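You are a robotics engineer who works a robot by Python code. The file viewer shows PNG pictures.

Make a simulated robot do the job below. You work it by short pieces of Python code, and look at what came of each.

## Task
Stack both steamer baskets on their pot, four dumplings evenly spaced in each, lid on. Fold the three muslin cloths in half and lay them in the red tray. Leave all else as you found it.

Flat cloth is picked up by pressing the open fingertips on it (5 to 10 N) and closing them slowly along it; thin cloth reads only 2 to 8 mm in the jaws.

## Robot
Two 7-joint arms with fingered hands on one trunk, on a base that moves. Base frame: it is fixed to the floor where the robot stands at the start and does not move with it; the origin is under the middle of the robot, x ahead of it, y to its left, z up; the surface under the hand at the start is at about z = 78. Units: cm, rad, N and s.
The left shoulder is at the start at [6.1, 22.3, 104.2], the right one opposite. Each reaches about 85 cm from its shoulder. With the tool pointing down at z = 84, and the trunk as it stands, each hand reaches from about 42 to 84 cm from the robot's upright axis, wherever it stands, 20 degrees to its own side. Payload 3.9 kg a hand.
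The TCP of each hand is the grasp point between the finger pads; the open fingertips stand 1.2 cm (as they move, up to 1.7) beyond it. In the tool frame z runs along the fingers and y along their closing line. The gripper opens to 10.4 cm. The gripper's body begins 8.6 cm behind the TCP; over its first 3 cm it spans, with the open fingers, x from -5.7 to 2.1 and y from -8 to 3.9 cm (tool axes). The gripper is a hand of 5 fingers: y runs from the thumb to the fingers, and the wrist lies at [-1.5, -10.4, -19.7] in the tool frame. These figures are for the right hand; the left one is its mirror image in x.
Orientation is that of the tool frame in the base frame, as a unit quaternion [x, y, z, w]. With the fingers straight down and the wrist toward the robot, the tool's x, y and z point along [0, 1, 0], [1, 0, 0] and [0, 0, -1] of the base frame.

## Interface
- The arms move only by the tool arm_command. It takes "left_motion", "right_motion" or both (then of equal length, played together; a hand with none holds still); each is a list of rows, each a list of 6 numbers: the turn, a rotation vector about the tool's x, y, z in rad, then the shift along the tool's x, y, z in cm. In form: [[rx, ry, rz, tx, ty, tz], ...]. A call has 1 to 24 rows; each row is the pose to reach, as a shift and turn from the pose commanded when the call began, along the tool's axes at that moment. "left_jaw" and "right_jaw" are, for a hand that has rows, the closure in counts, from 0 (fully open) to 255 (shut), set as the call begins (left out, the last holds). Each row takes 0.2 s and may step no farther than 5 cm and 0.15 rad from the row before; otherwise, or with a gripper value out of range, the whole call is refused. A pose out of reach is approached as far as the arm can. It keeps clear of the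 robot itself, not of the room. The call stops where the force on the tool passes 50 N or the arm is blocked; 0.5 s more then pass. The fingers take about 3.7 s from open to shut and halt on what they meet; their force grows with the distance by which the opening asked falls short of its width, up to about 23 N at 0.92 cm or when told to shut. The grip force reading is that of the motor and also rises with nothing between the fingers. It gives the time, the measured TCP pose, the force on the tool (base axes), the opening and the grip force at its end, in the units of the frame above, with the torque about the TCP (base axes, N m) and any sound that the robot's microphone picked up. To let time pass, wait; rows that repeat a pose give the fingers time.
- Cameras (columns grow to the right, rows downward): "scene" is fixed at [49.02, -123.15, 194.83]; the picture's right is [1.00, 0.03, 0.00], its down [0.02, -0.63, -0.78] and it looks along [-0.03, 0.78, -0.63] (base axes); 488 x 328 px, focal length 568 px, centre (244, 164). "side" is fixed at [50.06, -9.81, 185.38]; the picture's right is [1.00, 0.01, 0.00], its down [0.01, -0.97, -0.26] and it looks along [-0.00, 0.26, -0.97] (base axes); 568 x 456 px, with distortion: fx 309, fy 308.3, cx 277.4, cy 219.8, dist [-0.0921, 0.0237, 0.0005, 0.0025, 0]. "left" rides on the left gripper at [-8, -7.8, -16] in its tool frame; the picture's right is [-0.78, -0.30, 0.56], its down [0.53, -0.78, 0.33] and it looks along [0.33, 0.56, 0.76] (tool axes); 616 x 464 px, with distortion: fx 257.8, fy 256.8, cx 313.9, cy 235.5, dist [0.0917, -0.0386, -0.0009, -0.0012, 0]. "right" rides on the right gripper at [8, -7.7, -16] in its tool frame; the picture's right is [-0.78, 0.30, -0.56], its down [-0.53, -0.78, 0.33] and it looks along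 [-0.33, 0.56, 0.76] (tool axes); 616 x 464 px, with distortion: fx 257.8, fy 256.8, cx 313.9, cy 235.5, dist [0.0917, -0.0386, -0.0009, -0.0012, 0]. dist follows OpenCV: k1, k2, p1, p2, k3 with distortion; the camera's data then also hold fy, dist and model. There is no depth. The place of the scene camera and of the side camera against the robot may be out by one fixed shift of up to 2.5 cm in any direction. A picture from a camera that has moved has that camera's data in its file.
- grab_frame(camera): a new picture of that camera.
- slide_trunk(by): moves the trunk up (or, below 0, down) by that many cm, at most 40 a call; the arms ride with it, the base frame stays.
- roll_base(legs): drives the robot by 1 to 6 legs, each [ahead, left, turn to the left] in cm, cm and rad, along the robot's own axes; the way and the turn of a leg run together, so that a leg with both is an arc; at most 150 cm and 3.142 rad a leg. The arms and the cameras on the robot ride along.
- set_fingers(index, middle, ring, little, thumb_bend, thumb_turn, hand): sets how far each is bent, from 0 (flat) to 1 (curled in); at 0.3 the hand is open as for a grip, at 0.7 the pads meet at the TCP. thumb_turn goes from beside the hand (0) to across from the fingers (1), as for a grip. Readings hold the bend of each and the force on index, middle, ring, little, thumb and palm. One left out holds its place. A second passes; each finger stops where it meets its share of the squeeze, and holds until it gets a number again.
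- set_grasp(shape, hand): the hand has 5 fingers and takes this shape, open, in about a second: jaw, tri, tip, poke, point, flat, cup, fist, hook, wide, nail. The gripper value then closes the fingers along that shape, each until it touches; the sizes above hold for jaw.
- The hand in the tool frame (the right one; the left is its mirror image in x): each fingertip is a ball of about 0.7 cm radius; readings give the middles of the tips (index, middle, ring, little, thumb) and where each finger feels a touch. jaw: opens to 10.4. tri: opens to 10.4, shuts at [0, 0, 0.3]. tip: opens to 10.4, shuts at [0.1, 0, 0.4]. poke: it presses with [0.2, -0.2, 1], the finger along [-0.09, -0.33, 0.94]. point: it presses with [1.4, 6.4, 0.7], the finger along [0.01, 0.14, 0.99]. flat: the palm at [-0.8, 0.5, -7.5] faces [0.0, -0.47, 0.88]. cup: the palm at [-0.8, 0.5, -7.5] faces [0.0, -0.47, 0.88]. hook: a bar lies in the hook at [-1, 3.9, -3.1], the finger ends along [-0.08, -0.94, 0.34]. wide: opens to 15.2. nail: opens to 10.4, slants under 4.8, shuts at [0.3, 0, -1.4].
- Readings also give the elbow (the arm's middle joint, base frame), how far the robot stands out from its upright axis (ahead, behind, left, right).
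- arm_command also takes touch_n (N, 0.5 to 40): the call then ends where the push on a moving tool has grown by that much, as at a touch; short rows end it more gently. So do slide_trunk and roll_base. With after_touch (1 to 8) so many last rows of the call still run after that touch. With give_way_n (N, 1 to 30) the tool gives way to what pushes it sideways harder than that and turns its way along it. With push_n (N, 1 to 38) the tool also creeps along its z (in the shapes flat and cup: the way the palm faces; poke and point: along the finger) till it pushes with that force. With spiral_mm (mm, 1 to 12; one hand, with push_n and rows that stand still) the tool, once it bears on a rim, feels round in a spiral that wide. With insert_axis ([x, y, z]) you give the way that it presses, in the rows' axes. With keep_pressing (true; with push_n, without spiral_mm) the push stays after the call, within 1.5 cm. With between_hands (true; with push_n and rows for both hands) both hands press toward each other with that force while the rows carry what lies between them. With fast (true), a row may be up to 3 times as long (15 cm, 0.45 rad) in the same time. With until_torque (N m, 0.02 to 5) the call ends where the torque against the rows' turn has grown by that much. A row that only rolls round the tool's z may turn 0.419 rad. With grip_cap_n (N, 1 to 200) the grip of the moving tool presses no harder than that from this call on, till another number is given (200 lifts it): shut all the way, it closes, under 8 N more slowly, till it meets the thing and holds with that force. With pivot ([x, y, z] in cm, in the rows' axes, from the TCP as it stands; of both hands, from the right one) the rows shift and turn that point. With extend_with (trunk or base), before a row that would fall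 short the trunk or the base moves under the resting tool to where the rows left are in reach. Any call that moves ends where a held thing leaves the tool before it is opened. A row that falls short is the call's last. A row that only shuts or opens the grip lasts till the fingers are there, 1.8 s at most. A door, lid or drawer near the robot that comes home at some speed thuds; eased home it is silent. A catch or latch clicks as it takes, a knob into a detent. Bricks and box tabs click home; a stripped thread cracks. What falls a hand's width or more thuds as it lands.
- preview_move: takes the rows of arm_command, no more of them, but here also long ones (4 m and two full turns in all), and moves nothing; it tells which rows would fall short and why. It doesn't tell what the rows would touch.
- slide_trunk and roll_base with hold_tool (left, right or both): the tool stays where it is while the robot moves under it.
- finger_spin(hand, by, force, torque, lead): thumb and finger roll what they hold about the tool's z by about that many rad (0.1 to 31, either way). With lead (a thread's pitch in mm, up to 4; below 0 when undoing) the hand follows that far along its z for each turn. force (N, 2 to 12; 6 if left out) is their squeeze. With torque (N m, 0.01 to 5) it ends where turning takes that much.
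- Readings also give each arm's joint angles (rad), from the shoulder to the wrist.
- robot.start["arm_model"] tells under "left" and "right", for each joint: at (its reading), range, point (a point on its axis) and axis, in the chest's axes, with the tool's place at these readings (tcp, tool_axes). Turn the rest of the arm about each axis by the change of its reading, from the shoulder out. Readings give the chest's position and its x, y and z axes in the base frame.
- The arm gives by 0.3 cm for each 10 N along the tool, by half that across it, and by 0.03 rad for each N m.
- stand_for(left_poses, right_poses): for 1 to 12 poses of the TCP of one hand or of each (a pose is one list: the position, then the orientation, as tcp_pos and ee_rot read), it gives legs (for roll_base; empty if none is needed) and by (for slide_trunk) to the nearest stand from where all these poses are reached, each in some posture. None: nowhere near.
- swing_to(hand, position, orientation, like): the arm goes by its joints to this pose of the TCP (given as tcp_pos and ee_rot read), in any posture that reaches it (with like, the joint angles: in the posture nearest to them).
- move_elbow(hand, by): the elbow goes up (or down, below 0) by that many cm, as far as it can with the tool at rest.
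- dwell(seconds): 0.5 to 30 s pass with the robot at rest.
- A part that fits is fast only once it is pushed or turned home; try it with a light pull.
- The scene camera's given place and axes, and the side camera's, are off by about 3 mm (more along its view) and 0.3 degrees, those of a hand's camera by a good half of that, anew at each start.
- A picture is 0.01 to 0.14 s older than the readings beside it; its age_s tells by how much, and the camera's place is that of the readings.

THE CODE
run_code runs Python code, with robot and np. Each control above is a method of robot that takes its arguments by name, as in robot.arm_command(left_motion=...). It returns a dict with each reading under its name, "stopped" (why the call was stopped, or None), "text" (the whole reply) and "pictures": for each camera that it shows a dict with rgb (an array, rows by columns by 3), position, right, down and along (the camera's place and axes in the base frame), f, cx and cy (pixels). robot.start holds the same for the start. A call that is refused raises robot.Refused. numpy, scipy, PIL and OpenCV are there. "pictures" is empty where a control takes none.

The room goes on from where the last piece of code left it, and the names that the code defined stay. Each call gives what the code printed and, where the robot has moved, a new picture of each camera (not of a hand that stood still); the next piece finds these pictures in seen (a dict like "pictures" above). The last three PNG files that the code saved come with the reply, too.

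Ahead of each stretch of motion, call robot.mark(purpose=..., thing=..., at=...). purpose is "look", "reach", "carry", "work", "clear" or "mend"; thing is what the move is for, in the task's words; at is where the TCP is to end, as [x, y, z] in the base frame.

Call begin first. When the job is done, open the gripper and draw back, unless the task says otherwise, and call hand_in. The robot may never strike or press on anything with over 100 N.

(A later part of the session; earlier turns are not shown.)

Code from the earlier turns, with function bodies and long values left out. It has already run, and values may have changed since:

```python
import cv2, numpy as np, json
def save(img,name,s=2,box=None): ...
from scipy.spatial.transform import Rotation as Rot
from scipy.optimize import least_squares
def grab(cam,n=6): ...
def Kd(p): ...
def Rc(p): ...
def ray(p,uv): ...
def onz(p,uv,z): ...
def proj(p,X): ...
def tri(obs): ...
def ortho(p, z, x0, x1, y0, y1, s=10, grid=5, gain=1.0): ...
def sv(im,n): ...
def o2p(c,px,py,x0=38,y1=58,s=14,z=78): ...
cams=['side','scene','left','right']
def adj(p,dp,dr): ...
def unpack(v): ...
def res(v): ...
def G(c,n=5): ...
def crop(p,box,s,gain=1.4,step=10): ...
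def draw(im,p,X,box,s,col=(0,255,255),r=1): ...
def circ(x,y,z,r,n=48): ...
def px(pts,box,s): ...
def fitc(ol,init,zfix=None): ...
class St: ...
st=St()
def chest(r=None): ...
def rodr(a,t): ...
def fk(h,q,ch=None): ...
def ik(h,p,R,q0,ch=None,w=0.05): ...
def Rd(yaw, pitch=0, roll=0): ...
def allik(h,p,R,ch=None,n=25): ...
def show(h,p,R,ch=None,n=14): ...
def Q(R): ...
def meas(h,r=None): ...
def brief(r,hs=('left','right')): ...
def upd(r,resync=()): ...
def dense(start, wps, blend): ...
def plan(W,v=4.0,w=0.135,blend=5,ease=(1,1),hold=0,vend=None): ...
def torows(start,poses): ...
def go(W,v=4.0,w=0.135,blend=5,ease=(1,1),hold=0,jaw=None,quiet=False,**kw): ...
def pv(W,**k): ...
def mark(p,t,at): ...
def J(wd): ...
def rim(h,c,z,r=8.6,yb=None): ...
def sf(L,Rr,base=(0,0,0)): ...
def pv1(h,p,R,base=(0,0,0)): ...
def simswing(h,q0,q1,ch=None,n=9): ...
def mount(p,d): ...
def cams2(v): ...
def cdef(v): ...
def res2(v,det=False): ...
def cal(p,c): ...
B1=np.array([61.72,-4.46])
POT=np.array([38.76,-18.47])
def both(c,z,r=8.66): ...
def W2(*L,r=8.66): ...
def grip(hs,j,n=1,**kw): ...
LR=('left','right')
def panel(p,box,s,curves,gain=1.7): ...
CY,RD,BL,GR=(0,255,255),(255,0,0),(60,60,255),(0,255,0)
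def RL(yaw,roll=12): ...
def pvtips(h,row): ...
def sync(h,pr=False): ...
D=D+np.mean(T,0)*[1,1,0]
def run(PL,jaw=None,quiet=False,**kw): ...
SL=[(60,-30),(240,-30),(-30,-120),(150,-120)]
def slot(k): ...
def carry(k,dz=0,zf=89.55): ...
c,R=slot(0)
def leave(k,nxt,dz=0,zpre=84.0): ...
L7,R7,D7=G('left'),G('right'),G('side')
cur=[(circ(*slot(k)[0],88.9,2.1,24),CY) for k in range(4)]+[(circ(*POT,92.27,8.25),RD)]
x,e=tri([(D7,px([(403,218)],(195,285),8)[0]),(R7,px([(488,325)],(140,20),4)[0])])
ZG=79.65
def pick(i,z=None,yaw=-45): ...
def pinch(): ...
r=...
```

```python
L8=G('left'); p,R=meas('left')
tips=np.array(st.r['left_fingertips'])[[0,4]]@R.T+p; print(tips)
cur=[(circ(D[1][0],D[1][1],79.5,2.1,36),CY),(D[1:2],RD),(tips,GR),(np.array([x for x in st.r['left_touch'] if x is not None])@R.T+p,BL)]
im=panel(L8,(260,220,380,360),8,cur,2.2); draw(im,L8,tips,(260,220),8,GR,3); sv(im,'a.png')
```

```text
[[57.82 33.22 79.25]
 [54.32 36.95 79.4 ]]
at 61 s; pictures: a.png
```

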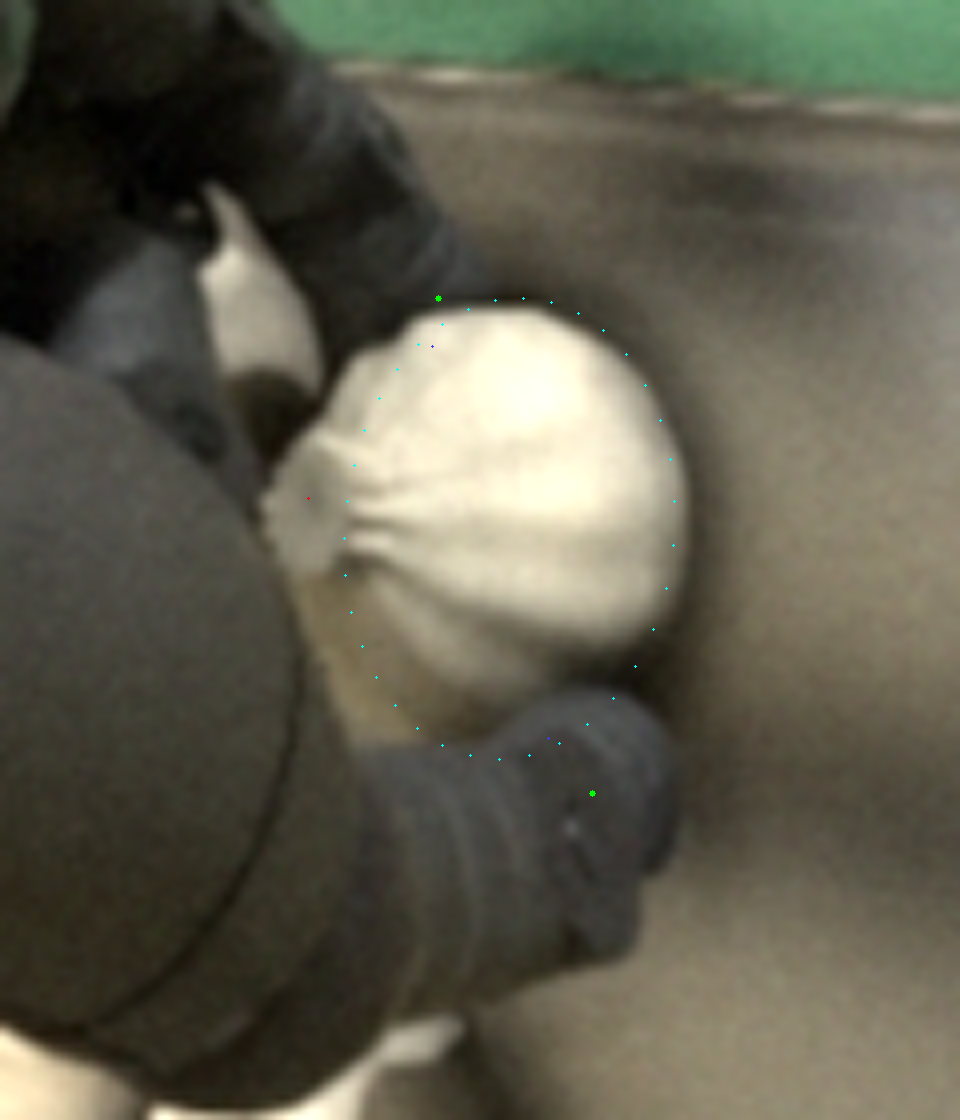

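```python
RD_=4.65; SL=[(62,-30),(242,-32),(-28,-116),(152,-116)]
def place(k,dz=0):
    c,R=slot(k); zf=88.9+dz
    r=carry(k,dz,88.9); w=r['left_gripper_width']; print('over',r['left_tcp_pos'],w,r['left_finger forces'],r['left_contact_force'],r['stopped'])
    if r['stopped'] or w<3.3: return r,False
    r=go({'left':[((*c,zf-.1),R)]},v=0.35,touch_n=1.8,ease=(0,1),quiet=True)
    print('down',r['left_tcp_pos'],r['left_gripper_width'],r['left_finger forces'],r['left_contact_force'],r['stopped'])
    return r,r['left_tcp_pos'][2]<zf+.5
r,ok=place(1); print(ok,r['left_joint angles'])
```

```text
over [36.56, -22.6, 90.24] 3.7 [3.3, 0.1, 0.1, 0.0, 3.3, 0.0] [0.3, 0.5, -0.3] None
down [36.64, -22.61, 89.11] 3.74 [3.5, 0.1, 0.0, 0.0, 3.5, 0.1] [0.2, 0.5, 0.9] stopped in row 5 (left hand): the force on the tool changed by as much as was asked; the commanded pose now lies on the row's line, as far along as the tool got
True [2.023, -0.333, -1.6, 1.63, 1.148, -1.518, 1.381]
at 68 s; pictures: scene, left, side
```

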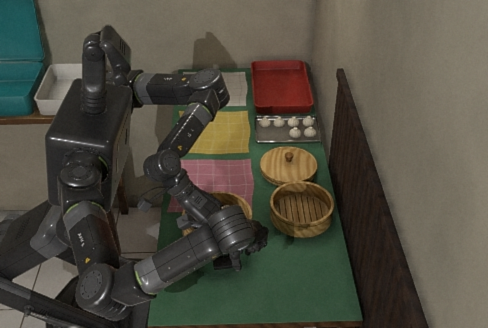

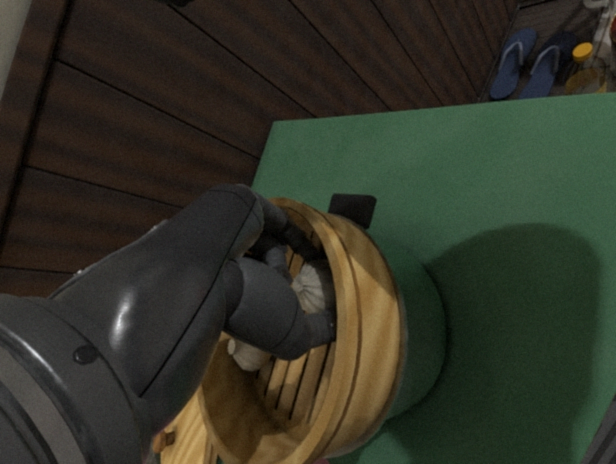

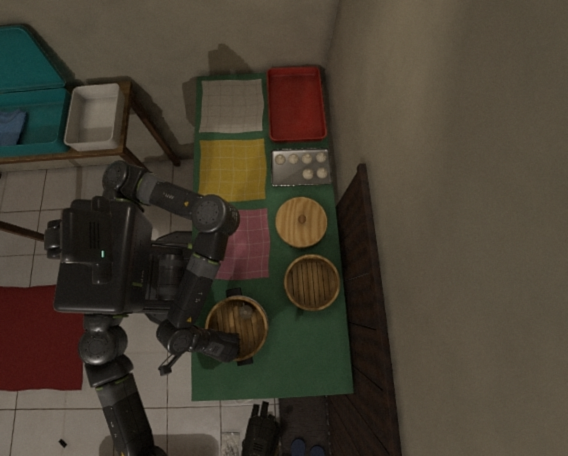

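```python
def chk(i0,dz=0):
    L,Rr,Sd=G('left',3),G('right',3),G('side',4)
    cur=[(circ(d[0],d[1],79.6,2.1,24),CY) for d in D[i0:]]+[(D[i0:],RD)] if i0<8 else []
    a=panel(L,(230,200,430,430),3,cur,2.0)
    cur=[(circ(*slot(k)[0],88.9+dz,2.1,24),CY) for k in range(4)]+[(circ(*POT,92.27+dz,8.25),RD)]
    b=panel(Sd,(195,285,280,371),8,cur); b=np.vstack([b,np.zeros((2,b.shape[1],3),np.uint8)])
    sv(np.hstack([a,b]),'a.png'); return L,Rr,Sd
r=leave(1,2); print(r['stopped']); r=pick(2)
if not r['stopped'] or r['left_tcp_pos'][2]<80: r=pinch()
_=chk(2)
```

```text
open 5.08
None
down [61.19, 35.23, 79.64] [0.2, 0.3, 0.1] [0.0, 0.1, 0.0, 0.1, 0.1, 0.0] None None
pinch w 3.39 [4.0, 0.0, 0.1, 0.0, 3.9, 0.1] [0.2, 0.2, 0.2] [0.0, 2.37, 0.35] [0.02, -2.73, 0.34] [[0.0, 1.9, 0.39], None, None, None, [0.0, -2.14, 0.33]]
at 79 s; pictures: scene, left, side, a.png
```

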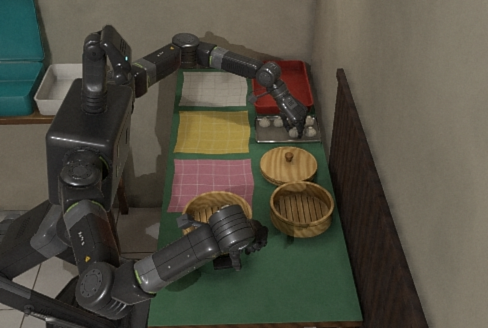

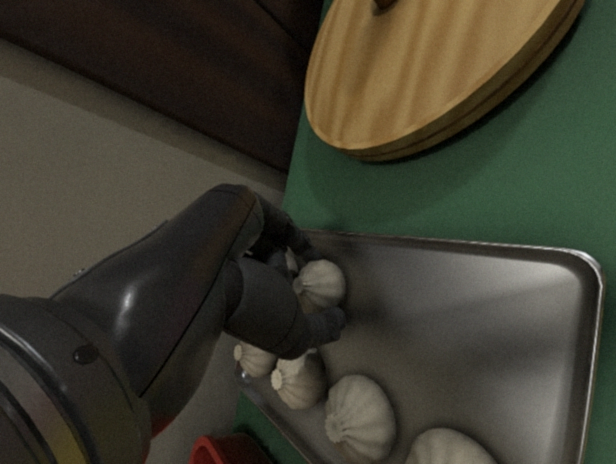

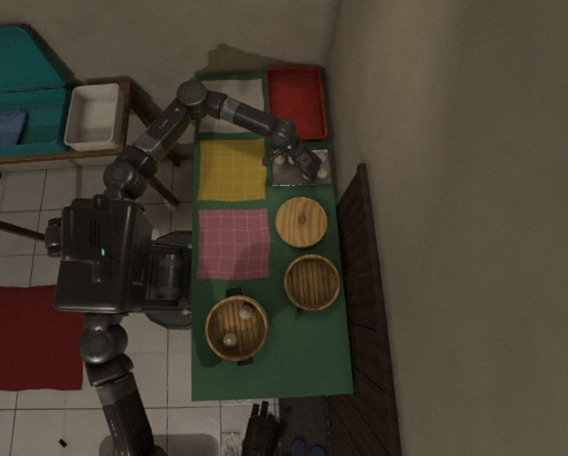

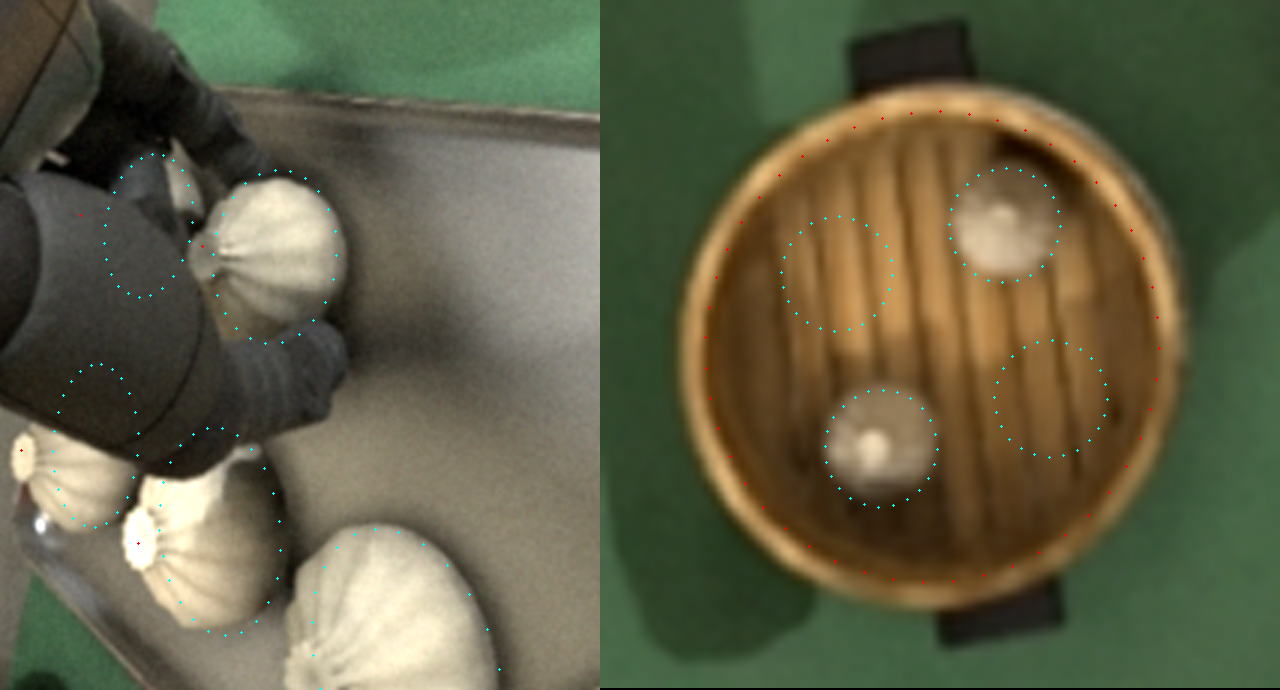

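```python
def place(k,dz=0):
    c,R=slot(k); zf=89.0+dz; w0=st.r['left_gripper_width']
    r=carry(k,dz,88.9); w=r['left_gripper_width']; print('over',r['left_tcp_pos'],w,r['left_finger forces'],r['left_contact_force'],r['stopped'])
    if r['stopped'] or w<w0-.4: return r,False
    r=go({'left':[((*c,zf-.1),R)]},v=0.35,touch_n=1.8,ease=(0,1),quiet=True)
    print('down',r['left_tcp_pos'],r['left_gripper_width'],r['left_finger forces'],r['left_contact_force'],bool(r['stopped']))
    return r,r['left_tcp_pos'][2]<zf+.5
r,ok=place(2); print(ok,r['left_joint angles'])
```

```text
over [42.86, -20.72, 90.23] 3.37 [3.9, 0.0, 0.1, 0.0, 4.0, 0.1] [0.2, 0.4, 0.0] None
down [42.84, -20.65, 89.05] 3.39 [4.1, 0.1, 0.0, 0.0, 4.0, 0.1] [0.4, 0.2, 1.4] True
True [1.843, -0.014, -1.534, 1.415, 1.899, -0.979, -0.731]
at 86 s; pictures: scene, left, side
```

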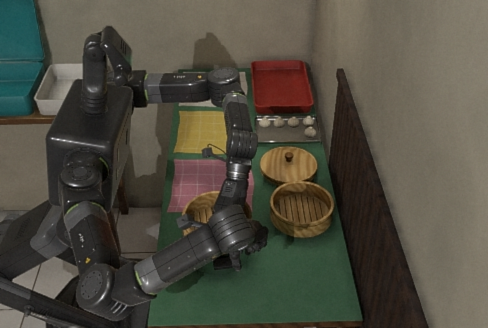

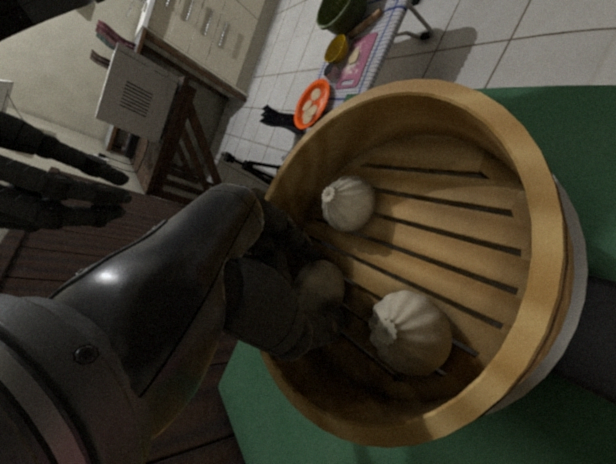

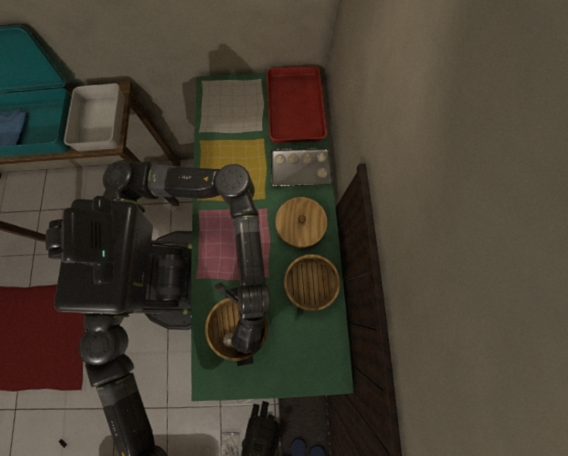

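```python
def leave(k,nxt,dz=0,zpre=83.5,yaw=-45):
    c,R=slot(k); yw=SL[k][1]
    mark('clear','dumpling',(*c,97+dz))
    r=grip(['left'],J(5.1),n=2,quiet=True); print('open',r['left_gripper_width'])
    if nxt is None: return r
    d=D[nxt]; mark('reach','dumpling',(*d[:2],ZG))
    return go({'left':[((*c,98+dz),R),((c[0]+3,c[1]+13,98+dz),RL(yw*.8+yaw*.2)),((d[0]-2,d[1]-2,90),RL(yaw)),((*d[:2],zpre),RL(yaw))]},v=[3,4,4.5,2.5],blend=4,quiet=True)
r=leave(2,3,yaw=-52); print(r['stopped'],r['left_tcp_pos'],r['left_joint angles']); 
_=chk(3)
```

```text
open 5.19
None [66.44, 35.85, 83.52] [1.707, 0.911, -1.52, 1.127, 1.857, -0.965, -0.86]
at 93 s; pictures: scene, left, side, a.png
```

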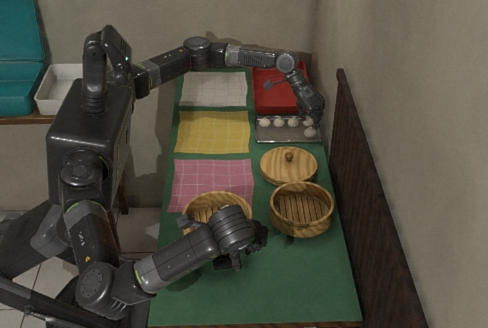

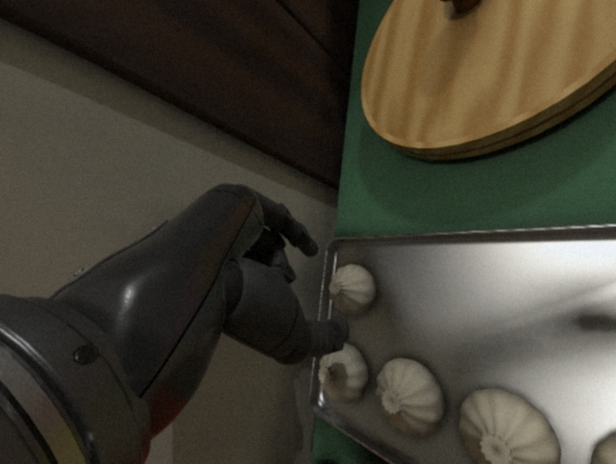

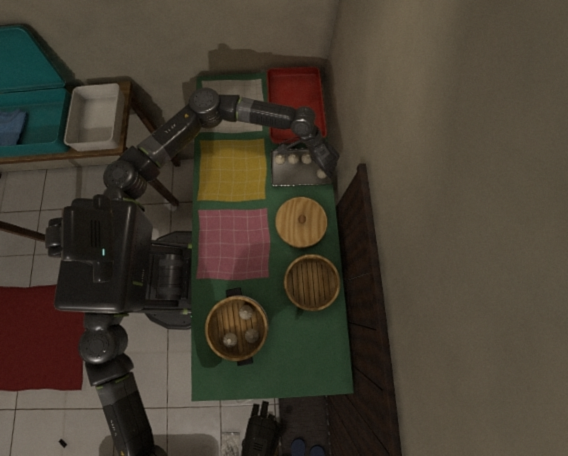

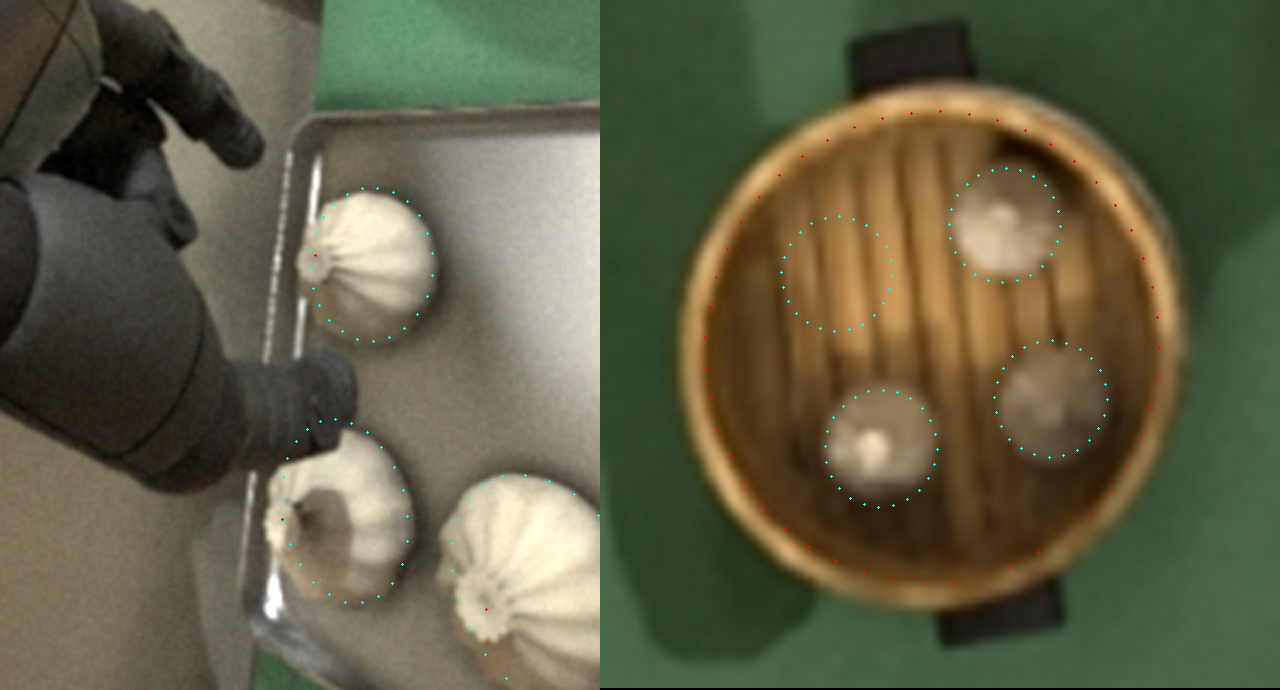

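```python
def carry(k,dz=0,zf=88.9):
    c,R=slot(k); p,R0=st.cmd['left']; yw=SL[k][1]
    W={'left':[((p[0]-1,p[1],88),R0),((c[0]+2,c[1]+12,98+dz),RL(yw*.85-45*.15)),((*c,97.5+dz),R),((*c,zf+1.3+dz),R)]}
    mark('carry','dumpling',(*c,zf+dz))
    return go(W,v=[2.5,4.5,3.5,2],blend=4,quiet=True)
def centred(r):
    t=r.get('left_touch'); f=r['left_fingertips']
    if not t or t[0] is None or t[4] is None: return False
    n=[np.array(t[i])-f[i] for i in(0,4)]
    return r['left_gripper_width']>3.2 and abs(n[0][0]+n[1][0])<.5 and n[0][2]+n[1][2]<.3
r=pick(3,yaw=-52)
if not r['stopped'] or r['left_tcp_pos'][2]<79.95:
    r=pinch()
    if centred(r): r,ok=place(3); print(ok,r['left_joint angles'])
```

```text
down [66.38, 35.74, 79.67] [0.2, 0.3, 0.2] [0.0, 0.0, 0.0, 0.0, 0.0, 0.0] None None
pinch w 3.54 [3.0, 0.0, 0.0, 0.0, 3.0, 0.0] [0.4, 0.4, 0.3] [-0.11, 2.34, 0.43] [0.0, -2.59, 0.24] [[0.11, 2.04, 0.42], None, None, None, [0.12, -1.98, 0.37]]
over [34.62, -16.26, 90.2] 3.32 [3.5, 0.1, 0.1, 0.0, 3.7, 0.0] [0.2, 0.1, -0.3] None
down [34.6, -16.28, 89.15] 3.37 [3.7, 0.1, 0.1, 0.0, 3.9, 0.1] [0.2, 0.4, 1.0] True
True [1.909, 0.138, -1.573, 1.834, 1.777, -0.871, -0.415]
at 105 s; pictures: scene, left, side
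```

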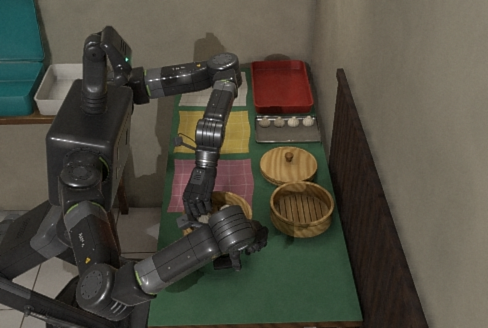

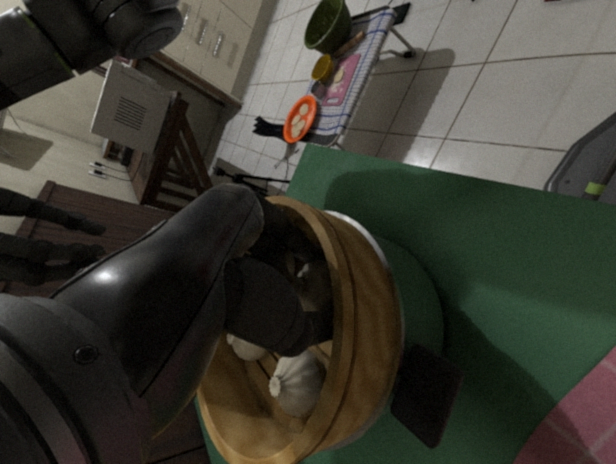

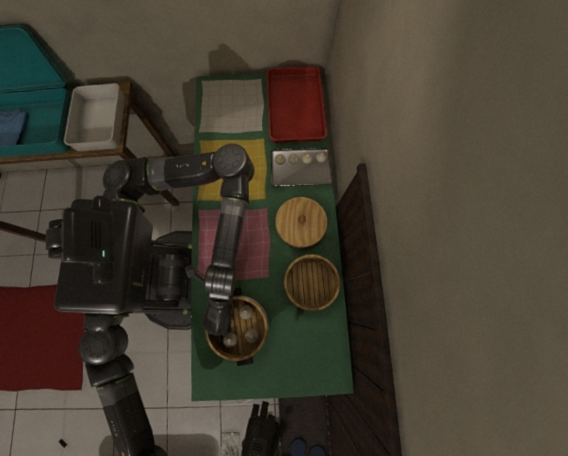

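```python
leave(3,None); c,R=slot(3)
r=go({'left':[((*c,98),R),((52,0,97),Rd(-85))]},v=[3,4],blend=4,quiet=True)
mark('reach','second steamer basket',rim('left',B1,82.4)[0])
r=upd(robot.set_grasp(shape='tri',hand='left'))
r=go({'left':[rim('left',B1+[-1,0],93,8.66),rim('left',B1,87.5,8.66)],'right':[rim('right',B1+[-1,-3],96,8.66),rim('right',B1,87.5,8.66)]},v=[2.6,1.5],jaw=J(3.3),blend=5,grip_cap_n=14)
S9={c:G(c,4) for c in('left','right','side')}
cur=[(circ(*B1,84.33,8.25),CY),(circ(*B1,84.33,9.1),CY),(circ(*POT,92.27,8.25),RD)]
sv(np.hstack([panel(S9['right'],(0,0,420,370),2,cur),panel(S9['left'],(200,0,616,370),2,cur)]),'a.png')
cur=[(circ(*slot(k)[0],88.9,2.1,24),CY) for k in range(4)]+[(circ(*POT,92.27,8.25),RD)]
sv(panel(S9['side'],(195,285,280,371),8,cur),'b.png')
```

```text
open 5.08
t 115.7 stopped None []
  left [59.68, 3.92, 87.49] F [0.1, 0.4, -0.2] T [-0.08, 0.01, 0.01] w 3.34 g 0.0 ff [0.0, 0.0, 0.0, 0.1, 0.0, 0.0] 
    q [1.798, 0.464, -1.534, 1.286, 1.927, -1.077, -0.581] el [36.3, 35.2, 105.5]
  right [59.65, -12.96, 87.44] F [0.0, 0.1, 0.4] T [-0.04, 0.0, -0.01] w 3.23 g 0.0 ff [0.0, 0.0, 0.0, 0.1, 0.0, 0.0] 
    q [1.501, 0.578, -1.016, 1.323, 1.646, -1.398, -0.661] el [33.9, -38.8, 98.0]
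at 116 s; pictures: scene, right, left, side, a.png, b.png
```

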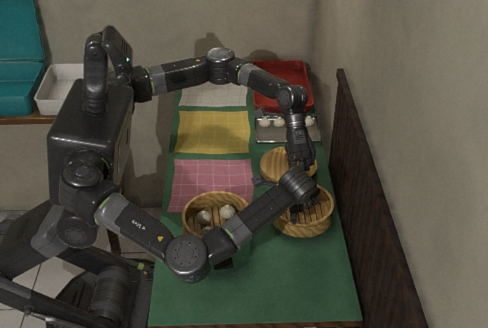

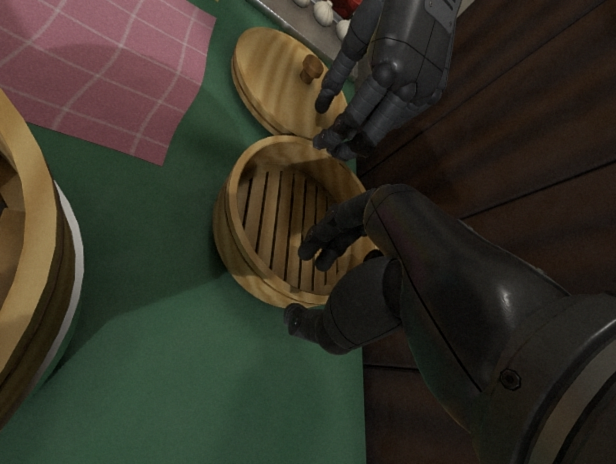

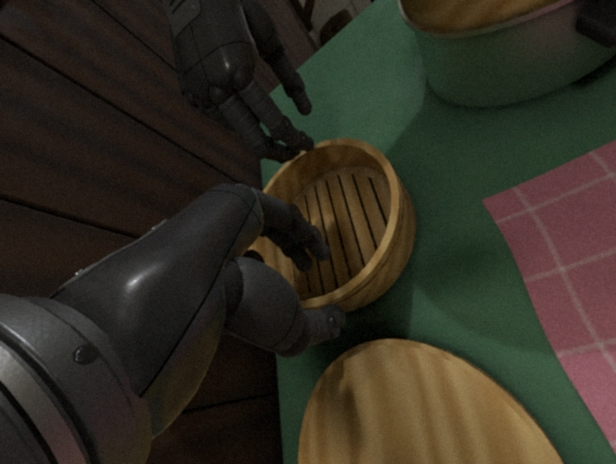

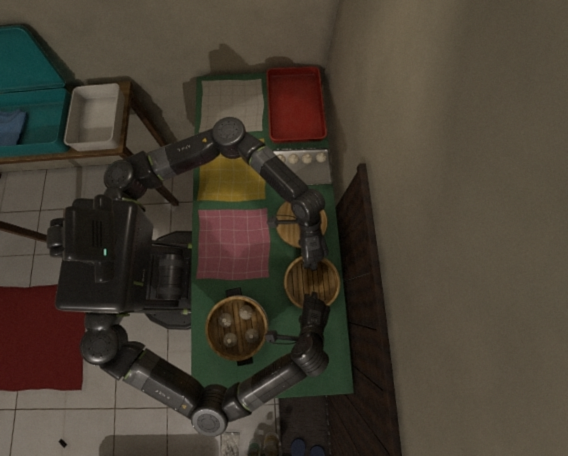

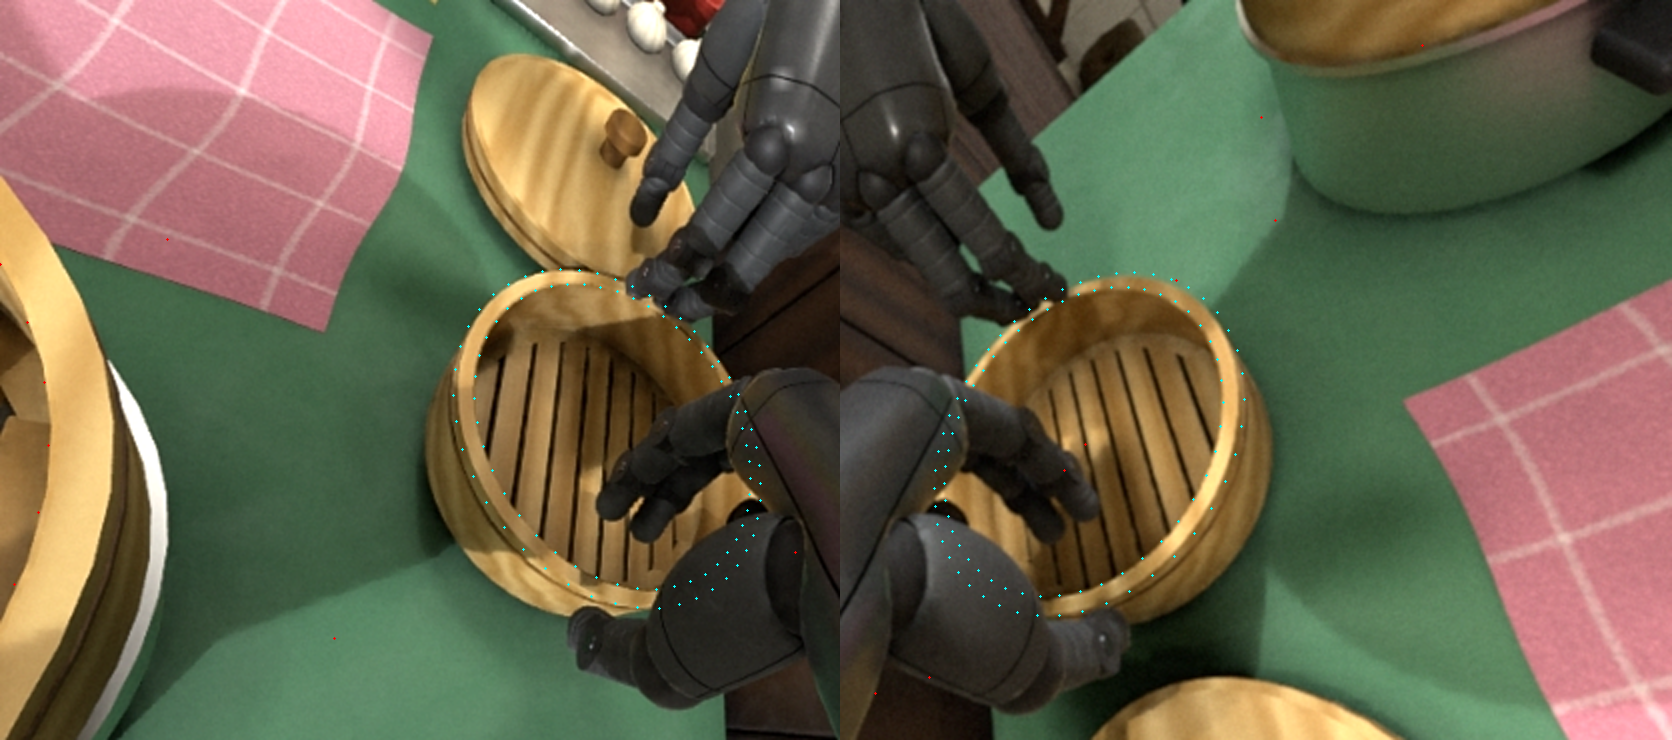

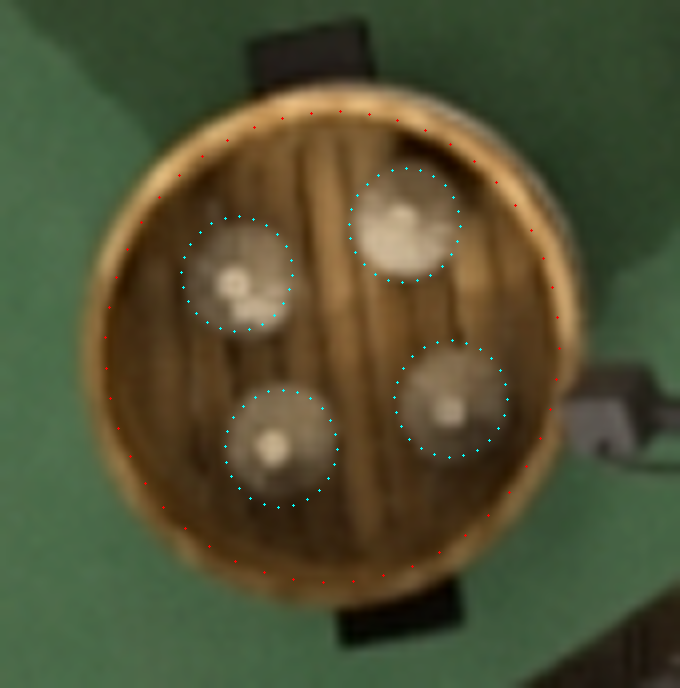

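```python
r=go(W2((B1,82.4)),v=1.5,touch_n=5,quiet=True); print(r['stopped'])
if not r['stopped']:
    r=grip(LR,255,n=4,grip_cap_n=14)
    g0=(meas('left')[0]+meas('right')[0])/2
    if min(r['left_grip_force'],r['right_grip_force'])>10:
        Wc=W2((B1+[-2,-1.2],99.3),(POT+[3,1.5],99.3),(POT,97.3))
        pv(Wc,v=[2.5,3,2],blend=4)
        mark('carry','second steamer basket',rim('right',POT,95.5)[0])
        r=go(Wc,v=[2.8,3,2],blend=4,hold=1)
        g1=(meas('left')[0]+meas('right')[0])/2; cb=B1+(g1-g0)[:2]; zt_=84.33+(g1-g0)[2]; print(cb,zt_)
        S3={c:G(c,4) for c in cams}
        cur=[(circ(*cb,zt_,8.25),CY),(circ(*cb,zt_,9.1),CY),(circ(*cb,zt_-5.15,9.0),GR),(circ(*POT,92.27,9.1),RD)]
        sv(np.hstack([panel(S3['right'],(200,90,400,350),3.5,cur),panel(S3['left'],(230,90,430,350),3.5,cur)]),'a.png')
        sv(np.hstack([panel(S3['side'],(190,285,280,375),8,cur),panel(S3['scene'],(170,165,260,255),8,cur)]),'b.png')
```

```text
None
t 121.2 stopped None []
  left [59.67, 3.94, 82.4] F [0.4, -1.2, -0.2] T [-0.08, 0.01, 0.01] w 0.37 g 13.8 ff [6.2, 7.6, 0.1, 0.0, 12.1, 0.0] 
    q [1.719, 0.468, -1.569, 1.293, 1.897, -0.995, -0.614] el [36.3, 35.3, 103.1]
  right [59.64, -12.93, 82.34] F [-0.3, 1.7, 0.0] T [-0.02, -0.02, 0.0] w 0.4 g 14.0 ff [6.5, 7.6, 0.0, 0.1, 13.0, 0.1] 
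    q [1.407, 0.583, -1.025, 1.328, 1.609, -1.326, -0.709] el [33.1, -38.9, 95.4]
18 rows; every row is in reach
left fingertips at the last pose, as now bent (base frame): [[36.1, -11.2, 97.0], [37.7, -10.7, 96.9], [38.9, -8.8, 103.7], [40.0, -8.5, 104.2], [36.4, -9.5, 97.1]]
right fingertips at the last pose, as now bent (base frame): [[36.1, -25.8, 96.9], [37.8, -26.1, 96.9], [38.9, -28.0, 103.8], [40.0, -28.4, 104.3], [36.5, -27.5, 97.1]]
t 125.1 stopped None []
  left [36.65, -10.13, 97.38] F [0.2, -0.3, -0.4] T [-0.07, -0.02, 0.0] w 0.37 g 13.9 ff [5.1, 7.9, 0.0, 0.0, 12.5, 0.0] 
    q [2.182, 0.325, -1.576, 1.948, 1.78, -0.929, 0.36] el [35.0, 30.8, 117.2]
  right [36.6, -26.93, 97.33] F [-0.2, 0.9, 0.3] T [-0.03, -0.02, 0.03] w 0.33 g 13.8 ff [5.4, 8.0, 0.0, 0.0, 12.5, 0.1] 
    q [1.414, 1.347, -0.716, 2.082, 2.107, -1.501, -0.499] el [14.7, -54.0, 102.6]
[ 38.69 -18.5 ] 99.31499999999998
at 125 s; pictures: scene, right, left, side, a.png, b.png
```

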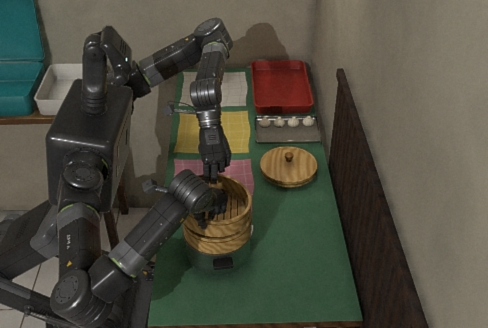

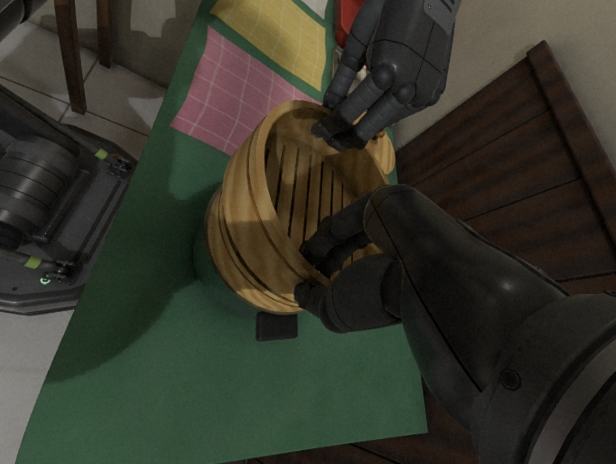

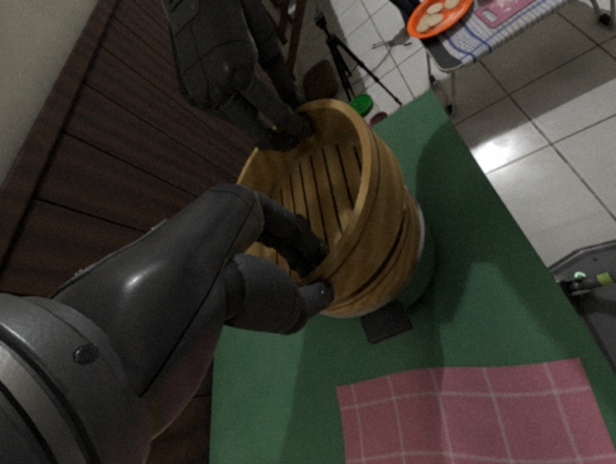

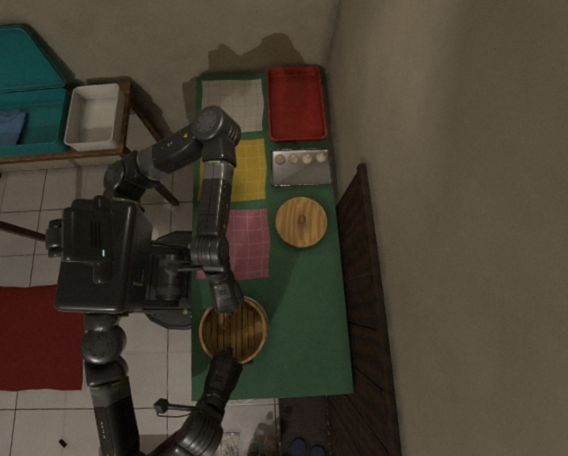

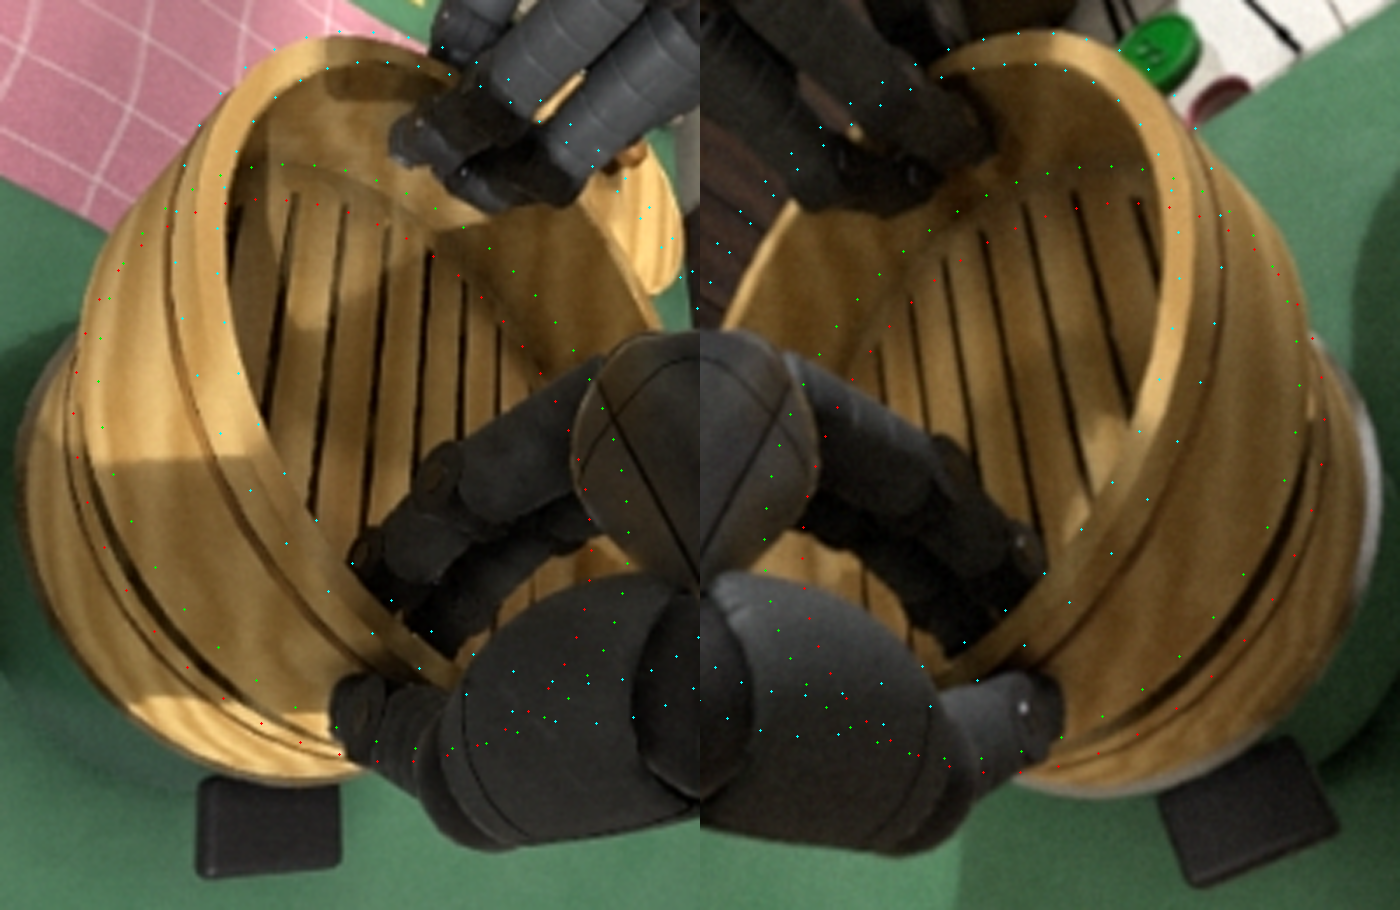

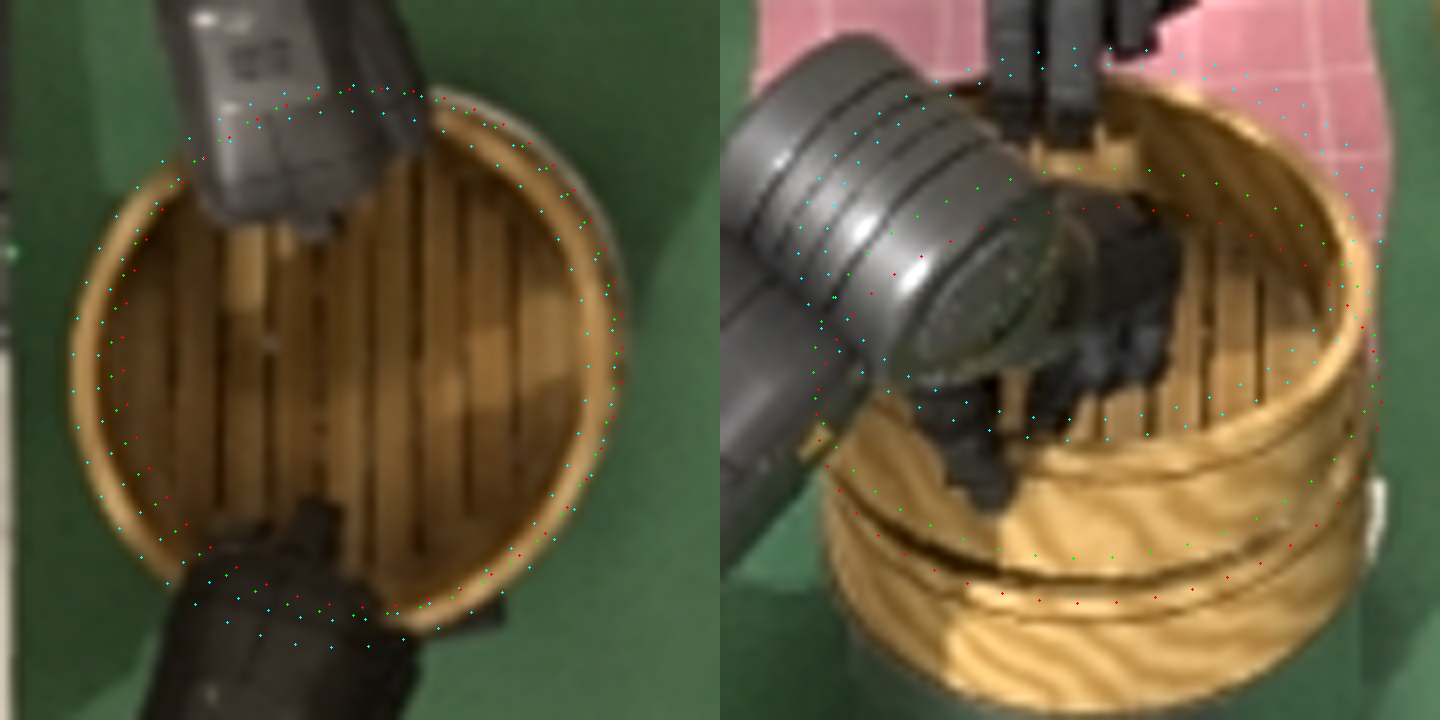

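```python
def tcirc(v,n=48):
    return Rot.from_rotvec([v[4],v[5],0]).apply(circ(0,0,0,v[3],n))+v[:3]
def fit3(ol,init,rfix=None):
    def r(v):
        if rfix: v=np.r_[v[:3],rfix,v[4:]]
        X=tcirc(v,720); o=[]
        for p,uv in ol:
            a=proj(p,X); d=np.linalg.norm(uv[:,None]-a[None],axis=2); i=d.argmin(1); t=a[(i+1)%720]-a[i-1]; t/=np.linalg.norm(t,axis=1,keepdims=True); e=uv-a[i]
            o+=list(e[:,0]*t[:,1]-e[:,1]*t[:,0])
        return np.array(o)
    s=least_squares(r,init,loss='soft_l1'); v=s.x.copy()
    if rfix: v[3]=rfix
    return v,s.fun
ol=[(S3['right'],px([(224,240),(240,135),(290,85),(360,63),(430,70),(238,350),(275,445),(330,545),(400,620),(590,210),(640,305)],(200,90),3.5)),
(S3['left'],px(np.array([(1163,260),(1145,130),(1100,80),(1030,63),(960,72),(1140,400),(1090,500),(1030,590),(960,655),(795,215),(735,315)])-[700,0],(230,90),3.5)),
(S3['side'],px([(97,380),(585,370),(135,230),(540,220),(530,520),(440,590),(150,535)],(190,285),8)),
(S3['scene'],px(np.array([(1340,280),(1290,180),(1200,110),(1290,390),(1200,435),(1100,447)])-[720,0],(170,165),8))]
vb,e=fit3(ol,[38.7,-18.5,99,8.25,0,.1]); print(vb,np.degrees(vb[4:]),e)
Rb=Rot.from_rotvec([vb[4],vb[5],0]); foot=vb[:3]+Rb.apply([0,0,-6.1]); print('foot centre',foot,'far/near foot z',(foot+Rb.apply([7.8,0,0]))[2],(foot+Rb.apply([-7.8,0,0]))[2])
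for h in LR: print(st.r[h+'_fingertips'],st.r.get(h+'_touch'))
```

```text
[ 38.63 -18.59  98.7    8.24  -0.     0.13] [-0.1   7.39] [-0.41 -2.04  0.31  0.44 -1.65 -0.32  0.59 -0.31  0.19 -0.53  1.06  1.45 -0.35  0.26  1.53 -0.19  0.09  1.02 -0.3  -0.92 -0.51 -1.58  0.28  0.13 -0.24  0.46
  0.17  0.55 -0.27  1.04  1.84  0.62 -0.52 -0.93 -1.13]
foot centre [ 37.85 -18.6   92.65] far/near foot z 91.65022902996128 93.65768515987037
[[-0.89, 0.87, 0.32], [0.76, 0.85, 0.35], [2.5, -0.39, -6.6], [3.63, -0.5, -7.13], [0.0, -0.67, 0.16]] [[-0.85, 0.43, 0.25], [0.76, 0.34, 0.48], None, None, [-0.03, -0.21, 0.16]]
[[0.9, 0.85, 0.28], [-1.02, 0.9, 0.47], [-2.45, -0.41, -6.5], [-3.76, -0.5, -7.14], [-0.07, -0.68, 0.17]] [[0.98, 0.33, 0.32], [-0.95, 0.5, 0.37], None, None, [0.04, -0.24, 0.31]]
at 125 s; pictures: none, as the robot has not moved
```

```python
def rigid(pose,c0,Rr,c1): return (np.array(c1)+Rr@(pose[0]-c0),Rr@pose[1])
Ri=Rb.inv().as_matrix()
Wl={h:[rigid(st.cmd[h],vb[:3],Ri,(*POT,98.8)),rigid(st.cmd[h],vb[:3],Ri,(*POT,96.9))] for h in LR}
print({h:[w[0] for w in Wl[h]] for h in LR})
r=go(Wl,v=0.35,w=0.045,touch_n=5,ease=(0,0),blend=0)
S3={c:G(c,4) for c in cams}
cur=[(circ(*POT,97.44,8.25),CY),(circ(*POT,97.44,9.1),CY),(circ(*POT,92.27,9.1),RD)]
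sv(np.hstack([panel(S3['right'],(200,90,400,350),3.5,cur),panel(S3['left'],(230,90,430,350),3.5,cur)]),'a.png')
sv(np.hstack([panel(S3['side'],(190,285,280,375),8,cur),panel(S3['scene'],(170,165,260,255),8,cur)]),'b.png')
```

```text
{'left': [array([36.99, -9.94, 97.17]), array([36.99, -9.94, 95.27])], 'right': [array([ 36.99, -26.75,  97.14]), array([ 36.99, -26.75,  95.24])]}
t 127.0 stopped stopped in row 7 (right hand): the force on the tool changed by as much as was asked; the commanded pose now lies on the row's line, as far along as the tool got []
  left [36.86, -10.04, 96.74] F [-0.8, 0.5, 0.9] T [-0.11, 0.06, -0.06] w 0.29 g 14.0 ff [4.8, 7.3, 0.0, 0.0, 12.2, 0.0] 
    q [2.22, 0.323, -1.613, 2.028, 1.614, -0.897, 0.464] el [34.5, 30.8, 118.2]
  right [36.91, -26.81, 96.77] F [-1.3, -0.3, 1.3] T [-0.04, 0.03, 0.04] w 0.33 g 13.8 ff [5.8, 7.9, 0.0, 0.1, 14.5, 0.1] 
    q [1.363, 1.428, -0.695, 2.162, 2.07, -1.367, -0.574] el [12.2, -54.5, 103.2]
at 127 s; pictures: scene, right, left, side, a.png, b.png
```

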